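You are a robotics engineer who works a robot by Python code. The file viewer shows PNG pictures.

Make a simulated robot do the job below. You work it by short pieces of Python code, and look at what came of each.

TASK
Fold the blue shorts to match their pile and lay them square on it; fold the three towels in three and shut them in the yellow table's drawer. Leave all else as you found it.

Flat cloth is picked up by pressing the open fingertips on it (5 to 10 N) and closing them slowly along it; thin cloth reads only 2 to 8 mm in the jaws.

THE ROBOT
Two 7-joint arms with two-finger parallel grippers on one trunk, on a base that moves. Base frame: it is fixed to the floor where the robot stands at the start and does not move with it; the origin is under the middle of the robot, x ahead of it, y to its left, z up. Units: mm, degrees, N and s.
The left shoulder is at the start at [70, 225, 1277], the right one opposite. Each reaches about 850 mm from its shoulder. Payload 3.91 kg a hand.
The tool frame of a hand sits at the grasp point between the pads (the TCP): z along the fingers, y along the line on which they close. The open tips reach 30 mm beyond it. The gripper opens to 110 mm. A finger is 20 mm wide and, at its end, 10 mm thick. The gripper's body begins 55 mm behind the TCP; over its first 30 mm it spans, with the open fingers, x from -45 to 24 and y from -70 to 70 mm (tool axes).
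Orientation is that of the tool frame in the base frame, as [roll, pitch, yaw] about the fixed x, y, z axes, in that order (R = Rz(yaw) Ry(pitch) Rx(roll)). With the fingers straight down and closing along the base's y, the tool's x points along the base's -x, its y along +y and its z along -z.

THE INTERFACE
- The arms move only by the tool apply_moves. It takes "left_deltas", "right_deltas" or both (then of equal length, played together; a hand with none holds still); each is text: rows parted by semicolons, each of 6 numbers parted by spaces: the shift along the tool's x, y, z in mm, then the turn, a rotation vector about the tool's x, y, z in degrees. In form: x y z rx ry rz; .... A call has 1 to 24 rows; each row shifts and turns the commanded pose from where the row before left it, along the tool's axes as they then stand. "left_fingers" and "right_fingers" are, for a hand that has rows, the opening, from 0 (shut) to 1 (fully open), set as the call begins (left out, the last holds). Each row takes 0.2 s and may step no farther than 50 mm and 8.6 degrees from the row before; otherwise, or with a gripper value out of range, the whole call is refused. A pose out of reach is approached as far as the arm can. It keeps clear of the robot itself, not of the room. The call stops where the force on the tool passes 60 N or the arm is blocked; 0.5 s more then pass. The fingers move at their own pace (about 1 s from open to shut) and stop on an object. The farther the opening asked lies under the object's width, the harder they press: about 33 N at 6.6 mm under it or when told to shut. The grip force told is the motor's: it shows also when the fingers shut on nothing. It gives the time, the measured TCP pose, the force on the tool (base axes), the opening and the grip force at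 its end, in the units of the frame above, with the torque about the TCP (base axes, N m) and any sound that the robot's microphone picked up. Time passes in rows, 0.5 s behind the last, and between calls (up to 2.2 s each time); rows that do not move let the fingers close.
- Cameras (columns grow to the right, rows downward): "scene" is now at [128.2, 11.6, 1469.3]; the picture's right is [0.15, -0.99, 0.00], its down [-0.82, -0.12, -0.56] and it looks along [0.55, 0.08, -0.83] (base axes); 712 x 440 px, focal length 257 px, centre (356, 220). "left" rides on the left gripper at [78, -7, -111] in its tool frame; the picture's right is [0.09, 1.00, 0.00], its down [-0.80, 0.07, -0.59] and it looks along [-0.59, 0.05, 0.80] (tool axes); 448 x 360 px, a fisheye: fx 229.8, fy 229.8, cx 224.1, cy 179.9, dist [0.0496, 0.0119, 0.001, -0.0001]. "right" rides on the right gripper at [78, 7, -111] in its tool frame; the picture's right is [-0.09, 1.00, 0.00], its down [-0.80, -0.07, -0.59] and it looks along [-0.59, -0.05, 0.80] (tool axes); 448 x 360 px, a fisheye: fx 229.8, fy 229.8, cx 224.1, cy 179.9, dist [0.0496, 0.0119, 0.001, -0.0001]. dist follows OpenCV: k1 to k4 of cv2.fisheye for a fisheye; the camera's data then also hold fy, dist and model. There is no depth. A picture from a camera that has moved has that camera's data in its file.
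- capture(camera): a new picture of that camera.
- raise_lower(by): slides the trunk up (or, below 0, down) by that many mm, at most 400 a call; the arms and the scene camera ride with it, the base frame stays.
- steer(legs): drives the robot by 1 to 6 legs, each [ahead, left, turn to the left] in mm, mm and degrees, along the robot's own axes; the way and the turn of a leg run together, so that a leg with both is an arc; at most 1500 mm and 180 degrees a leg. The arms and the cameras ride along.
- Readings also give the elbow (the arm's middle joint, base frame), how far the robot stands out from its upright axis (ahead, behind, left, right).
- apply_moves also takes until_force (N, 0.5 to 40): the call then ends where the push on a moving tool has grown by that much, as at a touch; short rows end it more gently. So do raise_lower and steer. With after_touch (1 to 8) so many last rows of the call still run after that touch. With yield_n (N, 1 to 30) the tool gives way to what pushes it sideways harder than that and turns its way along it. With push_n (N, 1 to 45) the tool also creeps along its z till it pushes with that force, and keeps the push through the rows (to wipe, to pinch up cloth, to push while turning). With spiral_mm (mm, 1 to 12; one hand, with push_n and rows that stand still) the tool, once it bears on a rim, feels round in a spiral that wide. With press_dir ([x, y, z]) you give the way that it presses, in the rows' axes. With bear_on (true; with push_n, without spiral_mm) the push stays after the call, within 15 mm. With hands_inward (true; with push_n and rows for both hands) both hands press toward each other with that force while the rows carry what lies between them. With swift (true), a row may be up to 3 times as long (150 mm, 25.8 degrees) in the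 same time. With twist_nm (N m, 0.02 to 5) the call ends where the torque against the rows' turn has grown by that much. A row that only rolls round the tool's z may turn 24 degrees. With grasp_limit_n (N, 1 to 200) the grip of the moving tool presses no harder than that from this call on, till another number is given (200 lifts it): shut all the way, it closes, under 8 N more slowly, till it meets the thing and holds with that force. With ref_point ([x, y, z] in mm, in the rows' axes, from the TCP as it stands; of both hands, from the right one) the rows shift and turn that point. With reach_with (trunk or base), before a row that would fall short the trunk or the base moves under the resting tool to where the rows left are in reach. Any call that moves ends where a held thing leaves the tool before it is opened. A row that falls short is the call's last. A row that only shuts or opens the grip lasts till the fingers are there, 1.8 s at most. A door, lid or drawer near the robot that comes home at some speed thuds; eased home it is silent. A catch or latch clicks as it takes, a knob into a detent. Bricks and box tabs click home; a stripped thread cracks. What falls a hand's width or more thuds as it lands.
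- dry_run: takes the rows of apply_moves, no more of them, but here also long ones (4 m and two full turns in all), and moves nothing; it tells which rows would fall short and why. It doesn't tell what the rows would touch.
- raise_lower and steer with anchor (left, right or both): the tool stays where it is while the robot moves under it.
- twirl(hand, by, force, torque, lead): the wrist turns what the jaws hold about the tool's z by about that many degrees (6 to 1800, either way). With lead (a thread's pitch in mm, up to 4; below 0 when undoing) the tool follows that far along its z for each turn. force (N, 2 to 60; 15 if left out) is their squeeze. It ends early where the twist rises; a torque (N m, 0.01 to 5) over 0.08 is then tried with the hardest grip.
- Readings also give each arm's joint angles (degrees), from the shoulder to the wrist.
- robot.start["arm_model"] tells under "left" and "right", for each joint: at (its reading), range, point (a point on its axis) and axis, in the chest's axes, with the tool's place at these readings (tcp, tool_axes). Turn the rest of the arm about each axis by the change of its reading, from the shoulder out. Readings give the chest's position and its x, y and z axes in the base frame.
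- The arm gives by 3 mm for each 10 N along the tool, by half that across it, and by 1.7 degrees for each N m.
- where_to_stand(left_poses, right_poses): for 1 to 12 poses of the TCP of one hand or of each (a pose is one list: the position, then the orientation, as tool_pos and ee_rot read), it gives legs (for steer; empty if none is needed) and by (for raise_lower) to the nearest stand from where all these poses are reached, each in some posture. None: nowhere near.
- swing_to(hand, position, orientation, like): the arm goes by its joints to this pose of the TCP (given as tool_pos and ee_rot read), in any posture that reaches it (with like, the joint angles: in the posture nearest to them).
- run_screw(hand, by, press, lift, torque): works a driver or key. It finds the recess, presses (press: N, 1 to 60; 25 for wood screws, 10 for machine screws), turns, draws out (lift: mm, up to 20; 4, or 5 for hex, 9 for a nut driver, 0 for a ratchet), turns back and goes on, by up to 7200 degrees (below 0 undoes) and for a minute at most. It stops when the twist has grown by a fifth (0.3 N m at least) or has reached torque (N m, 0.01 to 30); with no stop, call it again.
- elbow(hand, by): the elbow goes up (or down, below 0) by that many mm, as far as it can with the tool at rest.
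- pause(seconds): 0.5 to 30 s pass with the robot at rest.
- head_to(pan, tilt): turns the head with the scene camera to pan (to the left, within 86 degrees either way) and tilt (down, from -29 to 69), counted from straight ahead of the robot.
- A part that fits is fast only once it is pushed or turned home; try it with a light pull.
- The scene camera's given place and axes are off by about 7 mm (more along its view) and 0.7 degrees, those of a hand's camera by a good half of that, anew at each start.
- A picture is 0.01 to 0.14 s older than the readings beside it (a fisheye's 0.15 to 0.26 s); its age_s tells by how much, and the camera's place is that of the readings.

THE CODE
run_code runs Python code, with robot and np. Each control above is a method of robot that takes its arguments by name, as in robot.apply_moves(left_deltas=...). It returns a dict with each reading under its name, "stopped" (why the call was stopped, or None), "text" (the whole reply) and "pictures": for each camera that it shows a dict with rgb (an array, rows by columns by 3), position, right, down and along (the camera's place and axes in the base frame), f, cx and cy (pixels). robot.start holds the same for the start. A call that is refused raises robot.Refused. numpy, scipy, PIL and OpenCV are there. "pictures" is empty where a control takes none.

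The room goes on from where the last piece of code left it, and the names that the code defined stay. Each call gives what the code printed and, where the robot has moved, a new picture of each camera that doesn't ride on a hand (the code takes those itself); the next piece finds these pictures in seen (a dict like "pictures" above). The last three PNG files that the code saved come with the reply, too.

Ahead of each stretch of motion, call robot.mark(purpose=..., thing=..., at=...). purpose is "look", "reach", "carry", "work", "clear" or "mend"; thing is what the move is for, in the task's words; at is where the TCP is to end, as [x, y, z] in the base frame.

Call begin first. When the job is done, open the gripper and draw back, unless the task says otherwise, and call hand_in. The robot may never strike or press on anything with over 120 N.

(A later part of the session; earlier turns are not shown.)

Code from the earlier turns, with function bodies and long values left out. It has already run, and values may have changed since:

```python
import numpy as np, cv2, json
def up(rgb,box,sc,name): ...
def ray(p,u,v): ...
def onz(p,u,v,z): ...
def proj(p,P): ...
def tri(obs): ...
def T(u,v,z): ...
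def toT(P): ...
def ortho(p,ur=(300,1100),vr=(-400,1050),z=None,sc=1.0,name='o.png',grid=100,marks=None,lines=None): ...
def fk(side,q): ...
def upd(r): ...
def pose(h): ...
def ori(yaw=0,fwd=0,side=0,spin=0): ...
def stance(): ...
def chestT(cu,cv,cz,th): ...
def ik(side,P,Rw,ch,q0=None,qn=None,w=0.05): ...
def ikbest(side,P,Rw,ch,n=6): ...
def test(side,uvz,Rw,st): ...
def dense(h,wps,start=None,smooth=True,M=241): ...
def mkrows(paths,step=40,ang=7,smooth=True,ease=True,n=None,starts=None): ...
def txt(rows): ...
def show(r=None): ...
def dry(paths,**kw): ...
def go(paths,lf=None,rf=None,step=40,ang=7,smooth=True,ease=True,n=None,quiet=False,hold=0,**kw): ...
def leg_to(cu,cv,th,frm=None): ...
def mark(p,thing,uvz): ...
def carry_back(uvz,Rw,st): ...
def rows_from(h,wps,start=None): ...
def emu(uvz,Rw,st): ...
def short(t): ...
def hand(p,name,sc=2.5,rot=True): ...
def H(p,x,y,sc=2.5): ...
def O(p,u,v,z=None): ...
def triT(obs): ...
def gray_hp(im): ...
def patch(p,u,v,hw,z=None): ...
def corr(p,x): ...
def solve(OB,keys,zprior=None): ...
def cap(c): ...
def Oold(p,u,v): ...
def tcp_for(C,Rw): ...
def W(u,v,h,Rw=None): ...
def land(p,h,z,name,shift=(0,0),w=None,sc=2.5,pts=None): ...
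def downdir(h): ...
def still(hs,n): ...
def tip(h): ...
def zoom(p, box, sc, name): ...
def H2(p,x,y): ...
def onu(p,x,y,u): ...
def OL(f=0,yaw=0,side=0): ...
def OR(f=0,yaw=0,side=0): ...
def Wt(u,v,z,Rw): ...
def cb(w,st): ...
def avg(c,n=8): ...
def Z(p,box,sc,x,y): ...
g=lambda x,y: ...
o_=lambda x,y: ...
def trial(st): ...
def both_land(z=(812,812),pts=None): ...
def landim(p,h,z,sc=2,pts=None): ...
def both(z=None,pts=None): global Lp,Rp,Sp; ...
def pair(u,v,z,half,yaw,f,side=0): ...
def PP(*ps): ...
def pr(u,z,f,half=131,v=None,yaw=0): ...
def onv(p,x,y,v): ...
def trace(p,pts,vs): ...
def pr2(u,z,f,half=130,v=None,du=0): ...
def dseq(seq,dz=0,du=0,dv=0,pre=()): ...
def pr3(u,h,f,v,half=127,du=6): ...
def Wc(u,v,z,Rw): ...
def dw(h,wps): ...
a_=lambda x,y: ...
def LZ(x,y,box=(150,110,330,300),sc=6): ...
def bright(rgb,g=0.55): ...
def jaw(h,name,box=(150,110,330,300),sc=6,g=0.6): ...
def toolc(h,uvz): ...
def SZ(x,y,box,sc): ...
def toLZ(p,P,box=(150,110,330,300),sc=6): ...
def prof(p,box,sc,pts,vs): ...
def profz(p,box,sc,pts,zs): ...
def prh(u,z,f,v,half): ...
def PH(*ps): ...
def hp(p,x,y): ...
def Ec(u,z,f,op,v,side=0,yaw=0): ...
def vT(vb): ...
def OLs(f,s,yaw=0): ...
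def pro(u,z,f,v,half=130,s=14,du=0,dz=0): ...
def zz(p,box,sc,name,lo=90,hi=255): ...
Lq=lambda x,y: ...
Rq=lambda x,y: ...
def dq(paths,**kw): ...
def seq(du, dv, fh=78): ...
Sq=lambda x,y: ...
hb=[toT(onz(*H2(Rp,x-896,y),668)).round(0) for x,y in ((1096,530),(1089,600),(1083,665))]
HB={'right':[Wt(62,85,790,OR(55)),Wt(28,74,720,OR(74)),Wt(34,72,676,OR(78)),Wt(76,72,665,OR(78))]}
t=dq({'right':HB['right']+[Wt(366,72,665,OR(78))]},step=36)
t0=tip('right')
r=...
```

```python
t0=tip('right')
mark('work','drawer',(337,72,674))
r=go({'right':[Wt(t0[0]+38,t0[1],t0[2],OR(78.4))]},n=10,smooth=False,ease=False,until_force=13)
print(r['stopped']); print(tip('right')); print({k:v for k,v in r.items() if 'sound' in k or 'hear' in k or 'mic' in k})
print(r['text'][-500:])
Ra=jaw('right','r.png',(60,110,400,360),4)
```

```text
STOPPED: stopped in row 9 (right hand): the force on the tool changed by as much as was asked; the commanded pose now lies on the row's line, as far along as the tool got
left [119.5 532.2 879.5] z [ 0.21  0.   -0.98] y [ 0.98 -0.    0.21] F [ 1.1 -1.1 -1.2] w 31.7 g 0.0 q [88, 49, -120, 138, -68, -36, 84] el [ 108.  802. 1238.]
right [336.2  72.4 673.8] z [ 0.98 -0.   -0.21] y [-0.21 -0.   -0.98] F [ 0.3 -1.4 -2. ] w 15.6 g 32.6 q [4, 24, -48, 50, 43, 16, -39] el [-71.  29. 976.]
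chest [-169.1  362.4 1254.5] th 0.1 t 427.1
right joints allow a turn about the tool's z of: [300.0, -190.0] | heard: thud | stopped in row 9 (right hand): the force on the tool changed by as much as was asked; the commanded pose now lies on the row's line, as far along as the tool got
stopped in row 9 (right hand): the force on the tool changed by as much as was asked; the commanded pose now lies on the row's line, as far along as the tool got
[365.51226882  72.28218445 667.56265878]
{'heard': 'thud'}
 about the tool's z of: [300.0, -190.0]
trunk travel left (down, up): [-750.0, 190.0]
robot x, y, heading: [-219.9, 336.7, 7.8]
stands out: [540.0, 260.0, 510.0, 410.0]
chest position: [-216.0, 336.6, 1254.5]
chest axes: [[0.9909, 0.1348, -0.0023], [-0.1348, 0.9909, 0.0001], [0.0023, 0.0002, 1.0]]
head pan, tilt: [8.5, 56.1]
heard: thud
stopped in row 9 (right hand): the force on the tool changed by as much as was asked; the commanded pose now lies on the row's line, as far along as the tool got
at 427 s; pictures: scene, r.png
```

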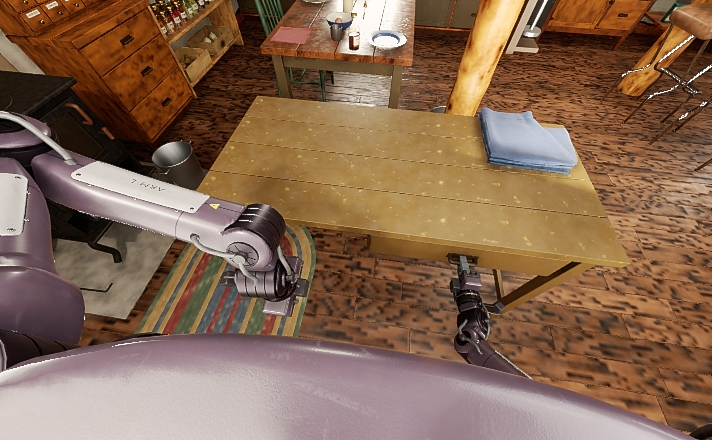

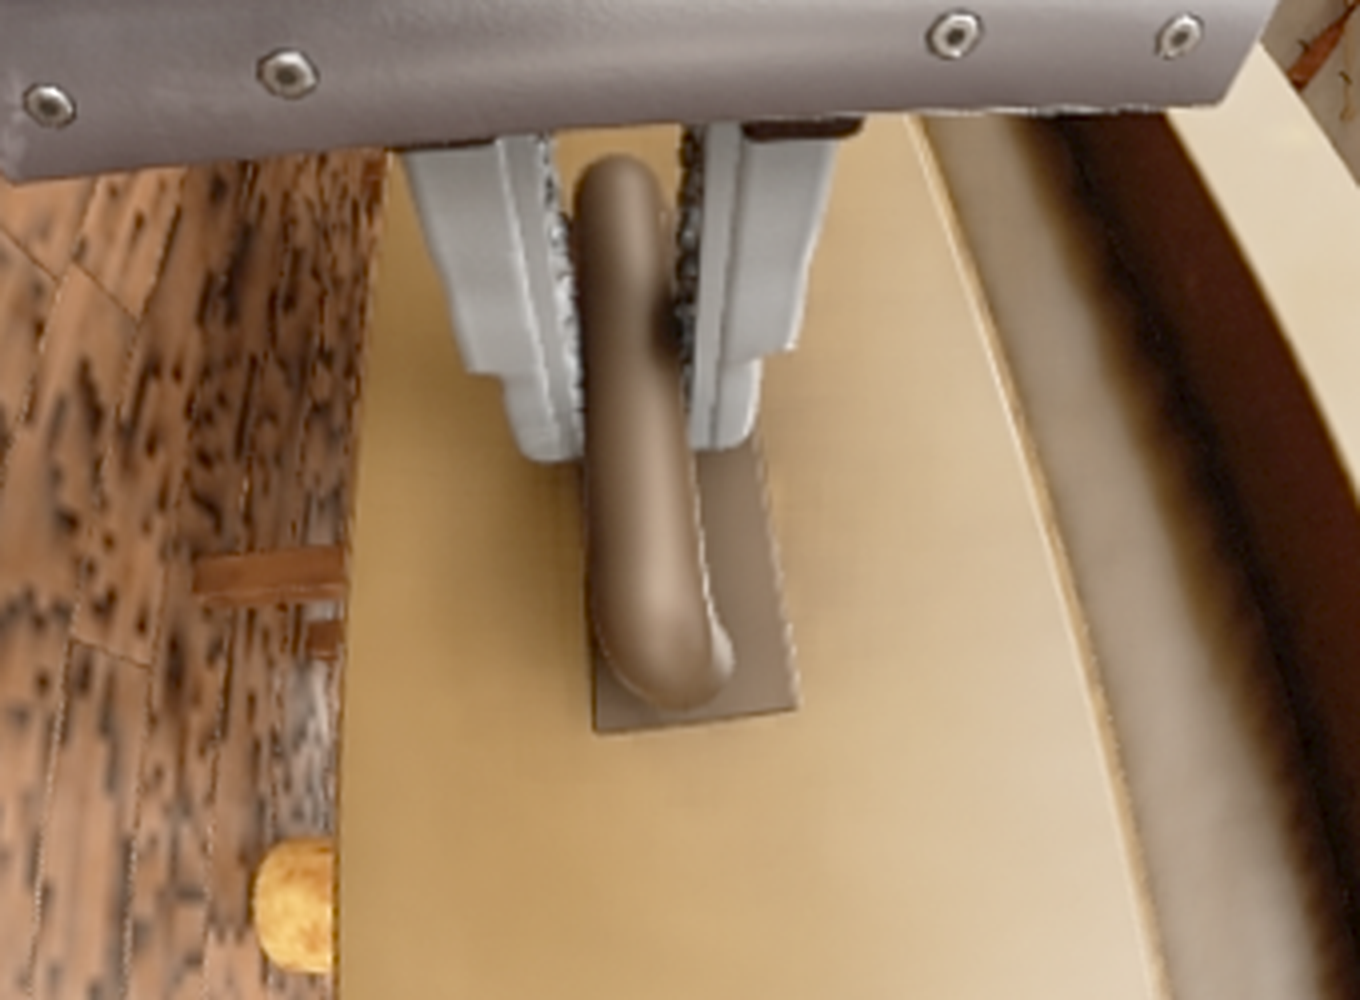

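```python
Lh=avg('left',10); Sp=avg('scene',10)
up(np.ascontiguousarray(bright(Lh['rgb'],0.55)[::-1,::-1]),(40,100,220,260),7,'l.png')
up(bright(Sp['rgb'],0.7),(350,215,630,320),5,'s.png')
s0=robot.start['pictures']['scene']
up(bright(s0['rgb'],0.8),(0,0,712,440),2,'s0.png')
```

```text
at 427 s; pictures: l.png, s.png, s0.png
```

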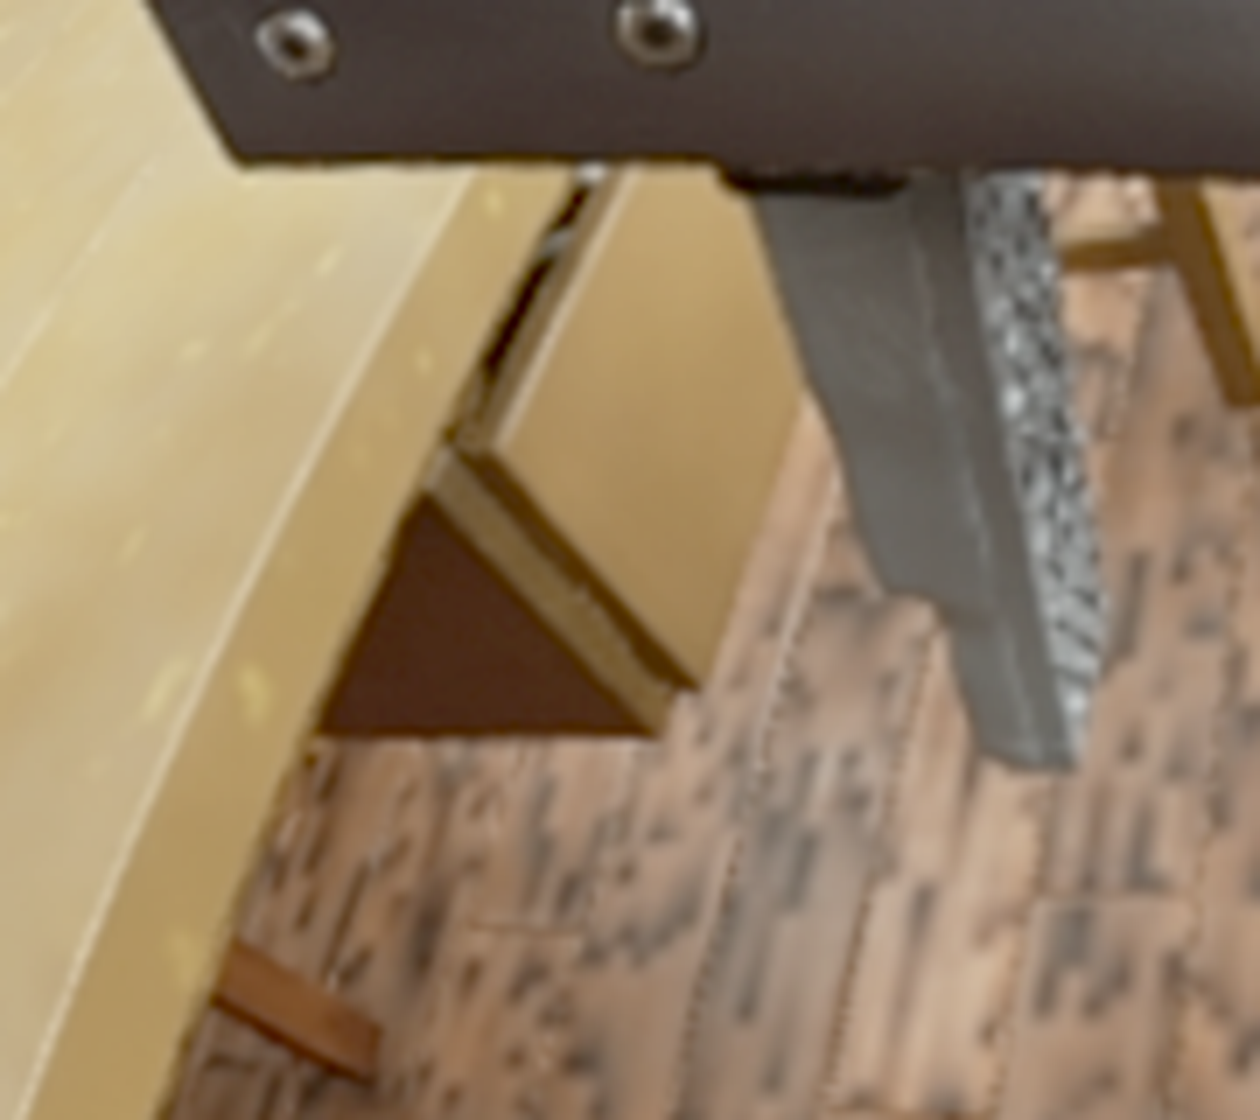

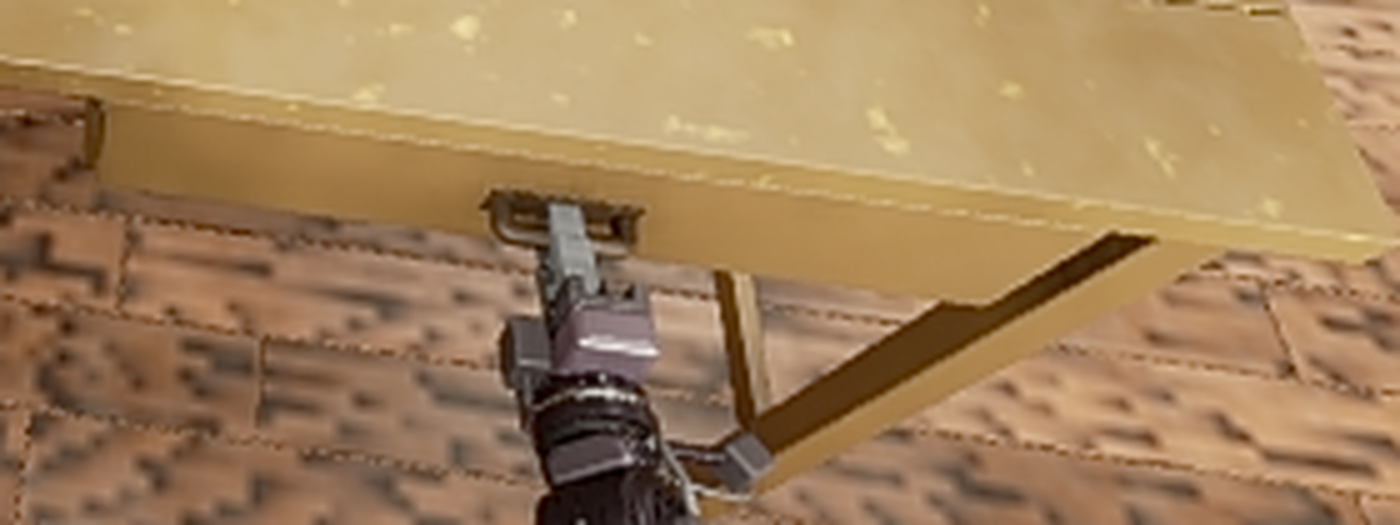

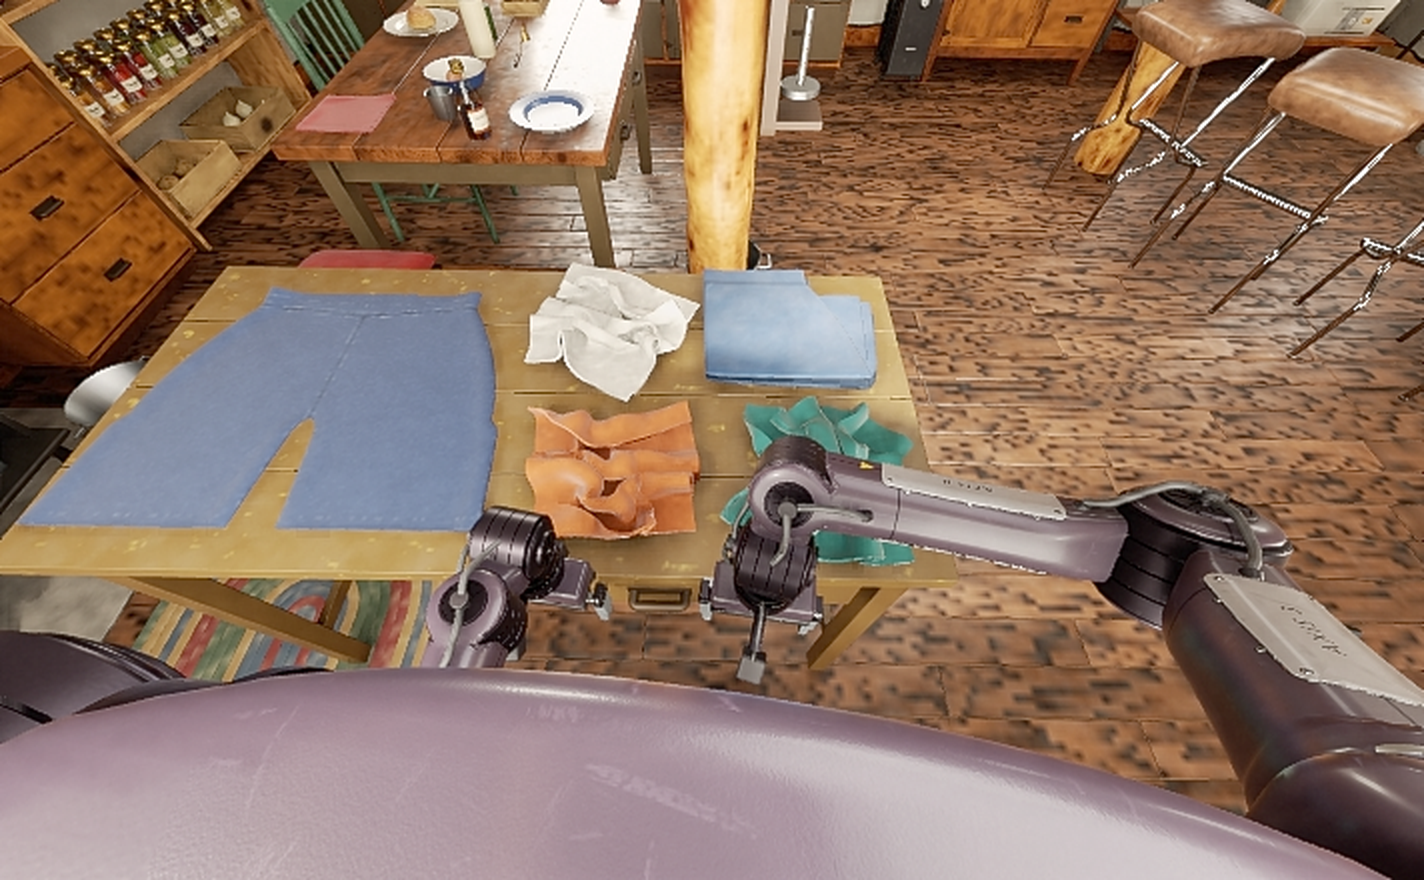

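```python
up(bright(s0['rgb'],0.7),(300,280,360,320),20,'s0.png')
up(bright(Sp['rgb'],0.7),(432,240,492,280),20,'s.png')
bl=(40,100,220,260); Lq=lambda x,y:(Lh,)+LZ(x,y,bl,7)
for px in ((595,175),(555,240)):
    print(px,[toT(onz(*Lq(*px),z)).round(0) for z in (776,737,727,695)])
print('panel low corner',onv(*Lq(700,688),377).round(0),onv(*Lq(670,692),377).round(0),'top corner',onv(*Lq(497,447),377).round(0),onv(*Lq(458,447),377).round(0))
up(np.ascontiguousarray(bright(Lh['rgb'],0.55)[::-1,::-1]),(90,115,150,175),18,'l.png')
```

```text
(595, 175) [array([345., 316., 776.]), array([392., 261., 737.]), array([404., 246., 727.]), array([443., 201., 695.])]
(555, 240) [array([347., 340., 776.]), array([394., 290., 737.]), array([407., 277., 727.]), array([446., 236., 695.])]
panel low corner [374. 377. 622.] [386. 377. 620.] top corner [373. 377. 740.] [385. 377. 742.]
at 427 s; pictures: s0.png, s.png, l.png
```

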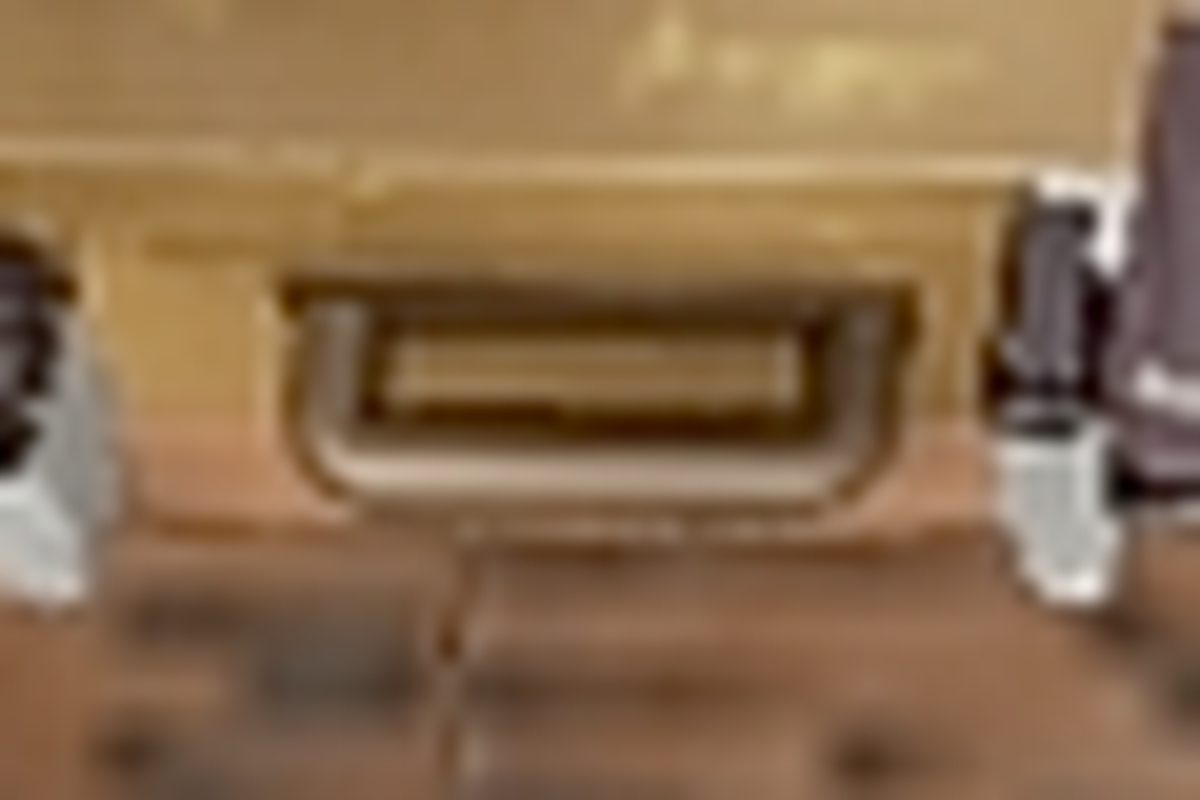

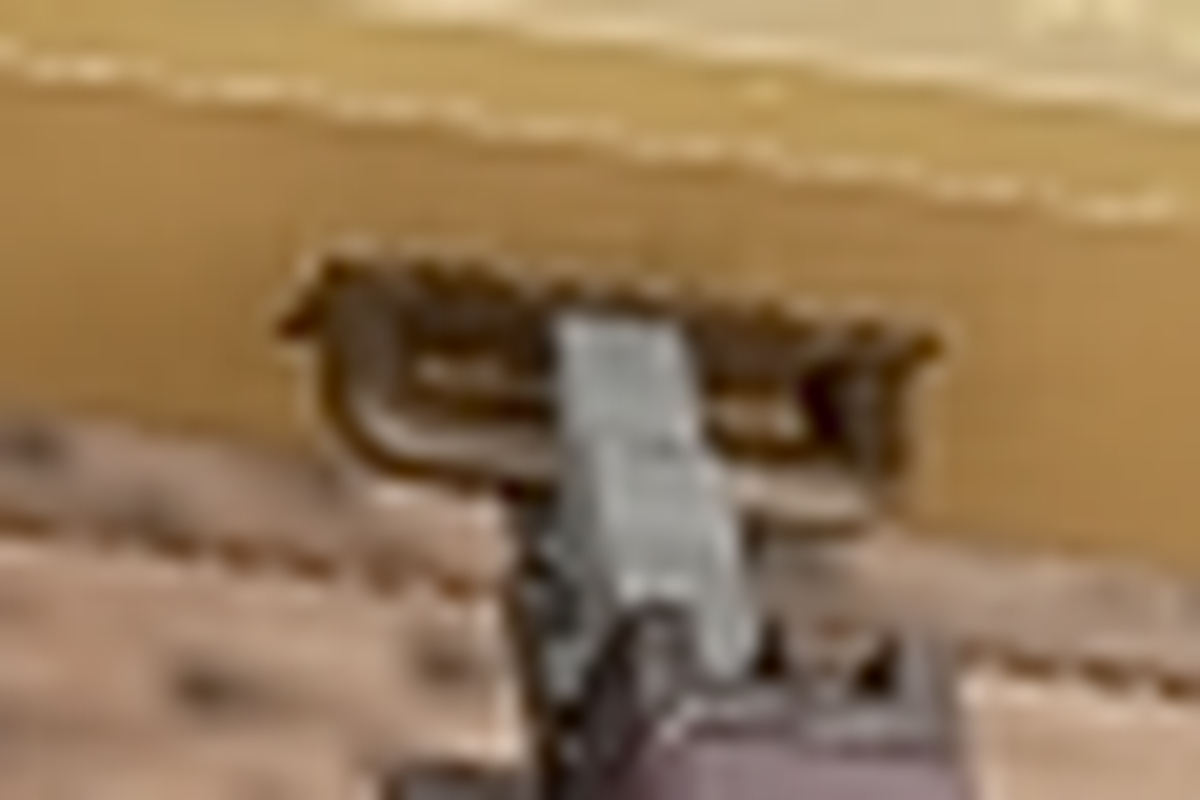

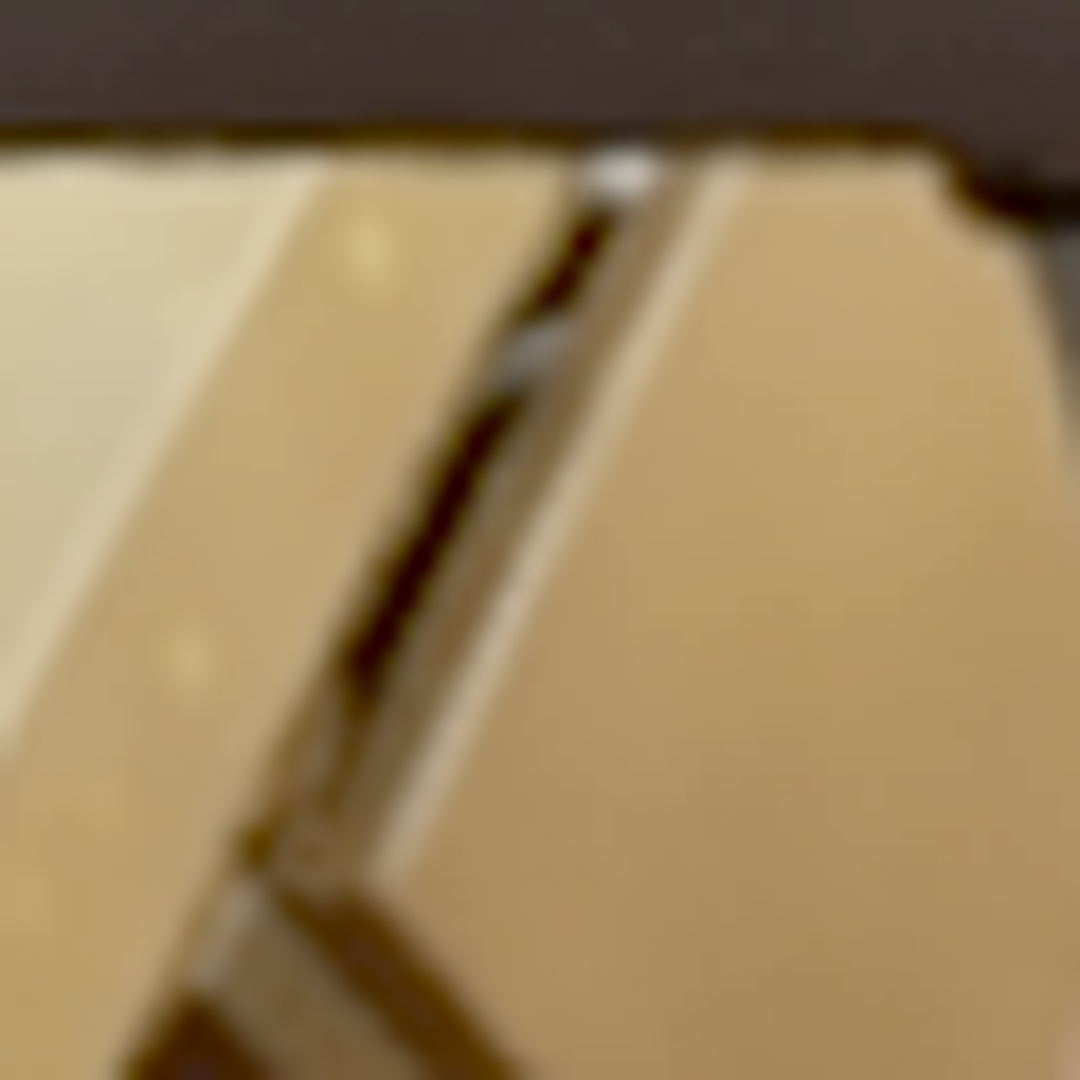

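```python
b0=(300,280,360,320); b1=(432,240,492,280)
f=lambda p,b,x,y,z: toT(onz(p,*SZ(x,y,b,20),z)).round(1)
print('start bar',f(s0,b0,600,468,668),'plate top',f(s0,b0,600,282,682),'edge',f(s0,b0,600,166,806))
print('now   bar',f(Sp,b1,470,447,668),f(Sp,b1,790,497,668),'plate top',f(Sp,b1,620,292,682),'edge',f(Sp,b1,770,52,806))
t0=tip('right')
OUT={'right':[Wt(t0[0]-45,72,t0[2]+9,OR(78)),Wt(235,62,715,OR(68)),Wt(175,45,775,OR(52))]}
print(dq(OUT,step=28))
```

```text
start bar [355.7  79.4 668. ] plate top [380.1  79.9 682. ] edge [356.   67.6 806. ]
now   bar [353.5  96.1 668. ] [352.3  44.5 668. ] plate top [378.4  74.7 682. ] edge [351.4  98.8 806. ]
every row is in reach
at 427 s; pictures: scene
```

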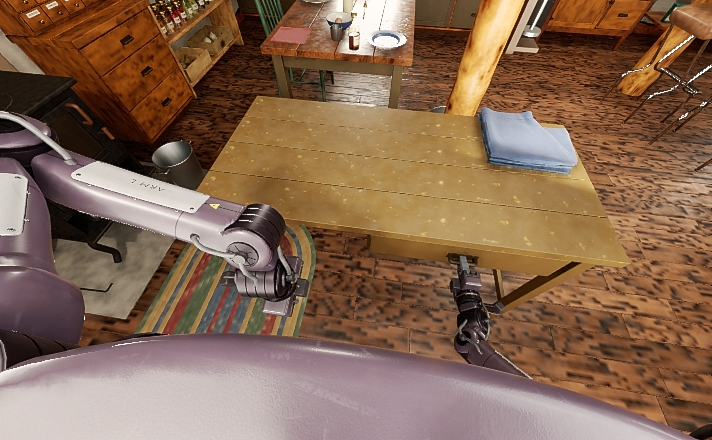

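```python
mark('clear','drawer handle',(151,45,793))
r=upd(robot.apply_moves(**still(['right'],1),right_fingers=44/110)); print(r['right_grip_width'])
if r['right_grip_width']>30:
    rows=mkrows(OUT,step=28)['right']; k=3
    r=upd(robot.apply_moves(right_deltas=txt(rows[:k])))
    r=upd(robot.apply_moves(right_deltas=txt(rows[k:]),left_deltas=txt(np.zeros((len(rows)-k,6))),right_fingers=1,left_fingers=1)); show(r)
Sp=avg('scene',10)
up(bright(Sp['rgb'],0.8),(330,85,650,325),4,'s.png')
up(bright(Sp['rgb'],0.7),(432,240,492,280),20,'s2.png')
both()
```

```text
43.7
left [119.4 531.5 879.5] z [ 0.2   0.01 -0.98] y [ 0.98 -0.    0.2 ] F [ 0.8  0.2 -1.6] w 109.9 g 0.1 q [88, 49, -120, 138, -68, -36, 84] el [ 108.  802. 1238.]
right [152.   44.6 794.3] z [ 0.79 -0.   -0.62] y [-0.62 -0.   -0.79] F [ 0.2 -0.8 -2.1] w 109.9 g 0.1 q [-32, 73, -45, 118, 44, -23, -36] el [-146. -144. 1159.]
chest [-169.8  361.8 1254.4] th 0.0 t 431.4
left joints allow a turn about the tool's z of: [260.0, -90.0] | right joints allow a turn about the tool's z of: [250.0, -140.0]
at 431 s; pictures: scene, s.png, s2.png, h.png
```

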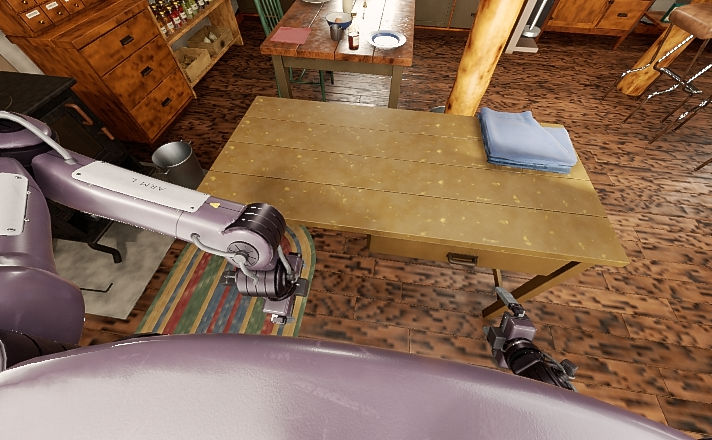

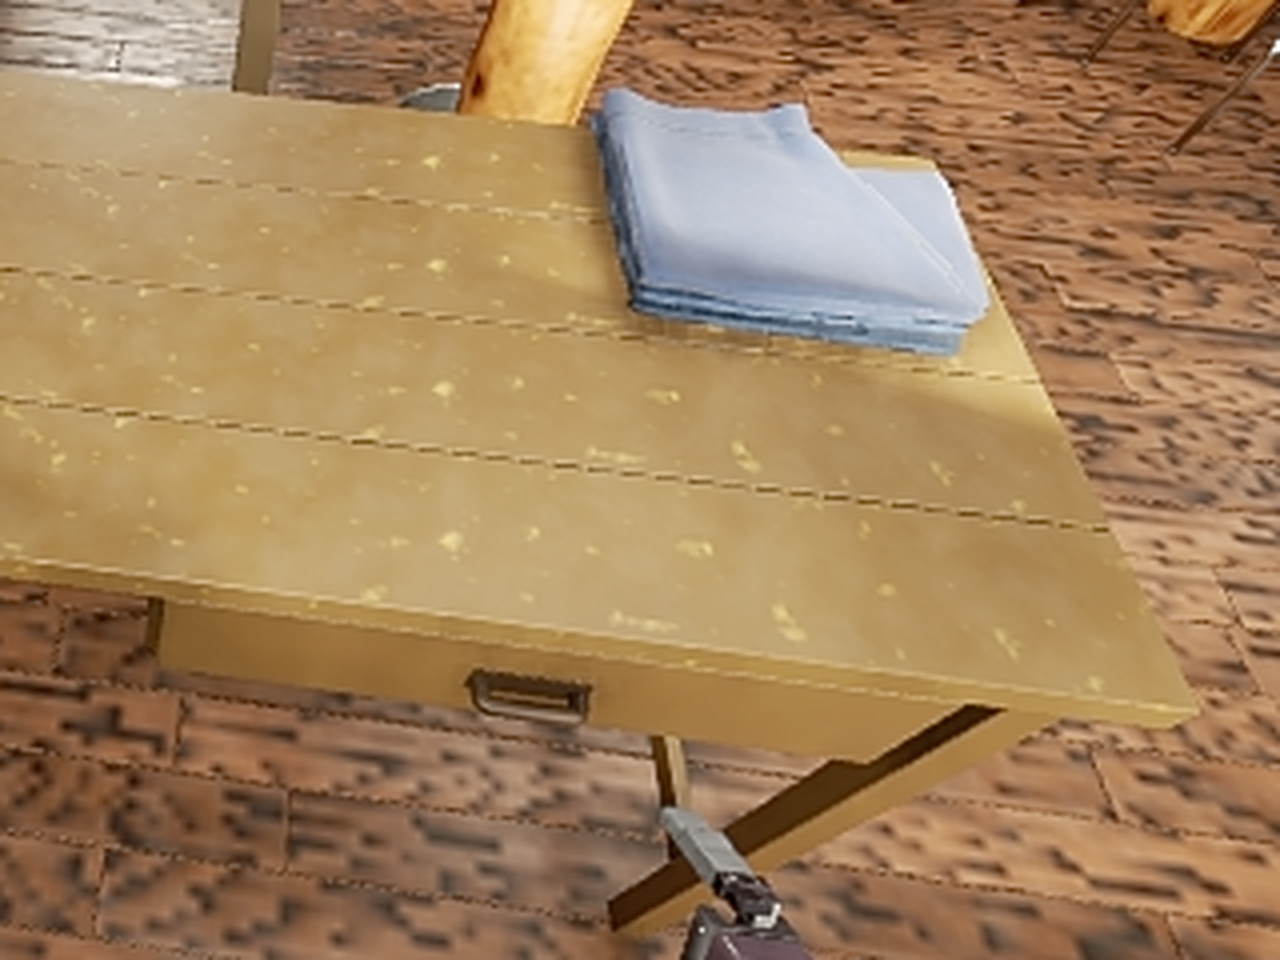

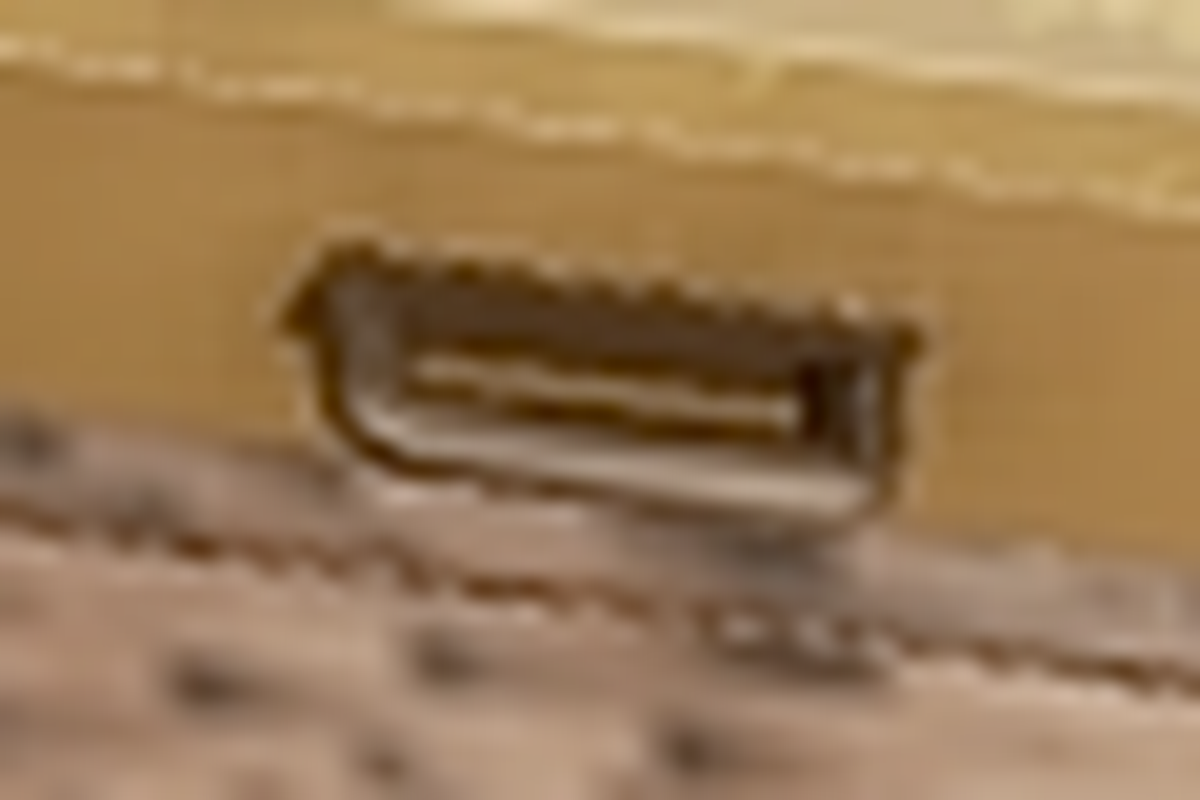

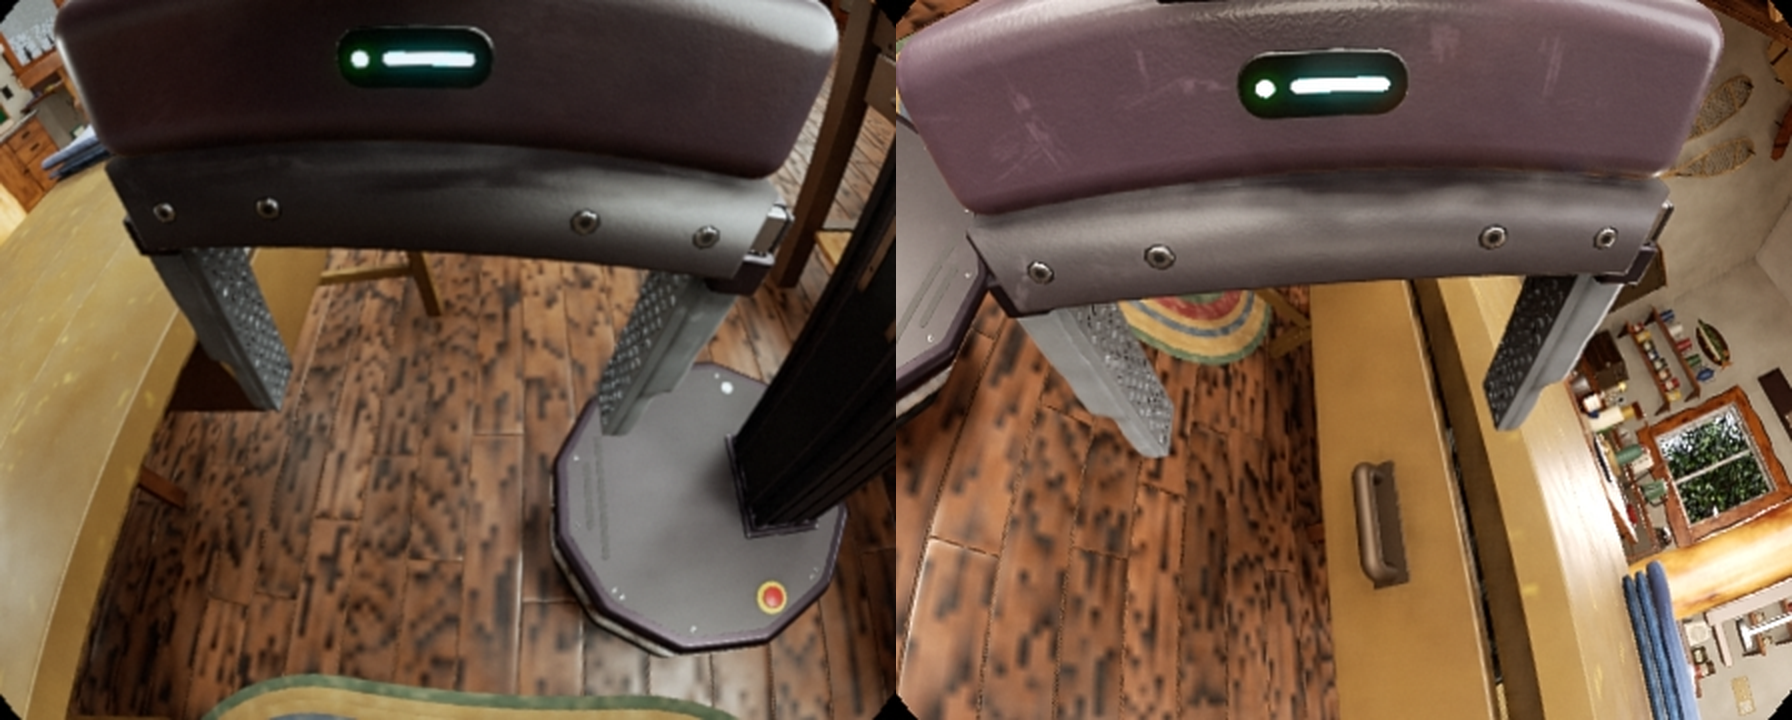

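Request:
hand_in()

```text
Handed in.
```

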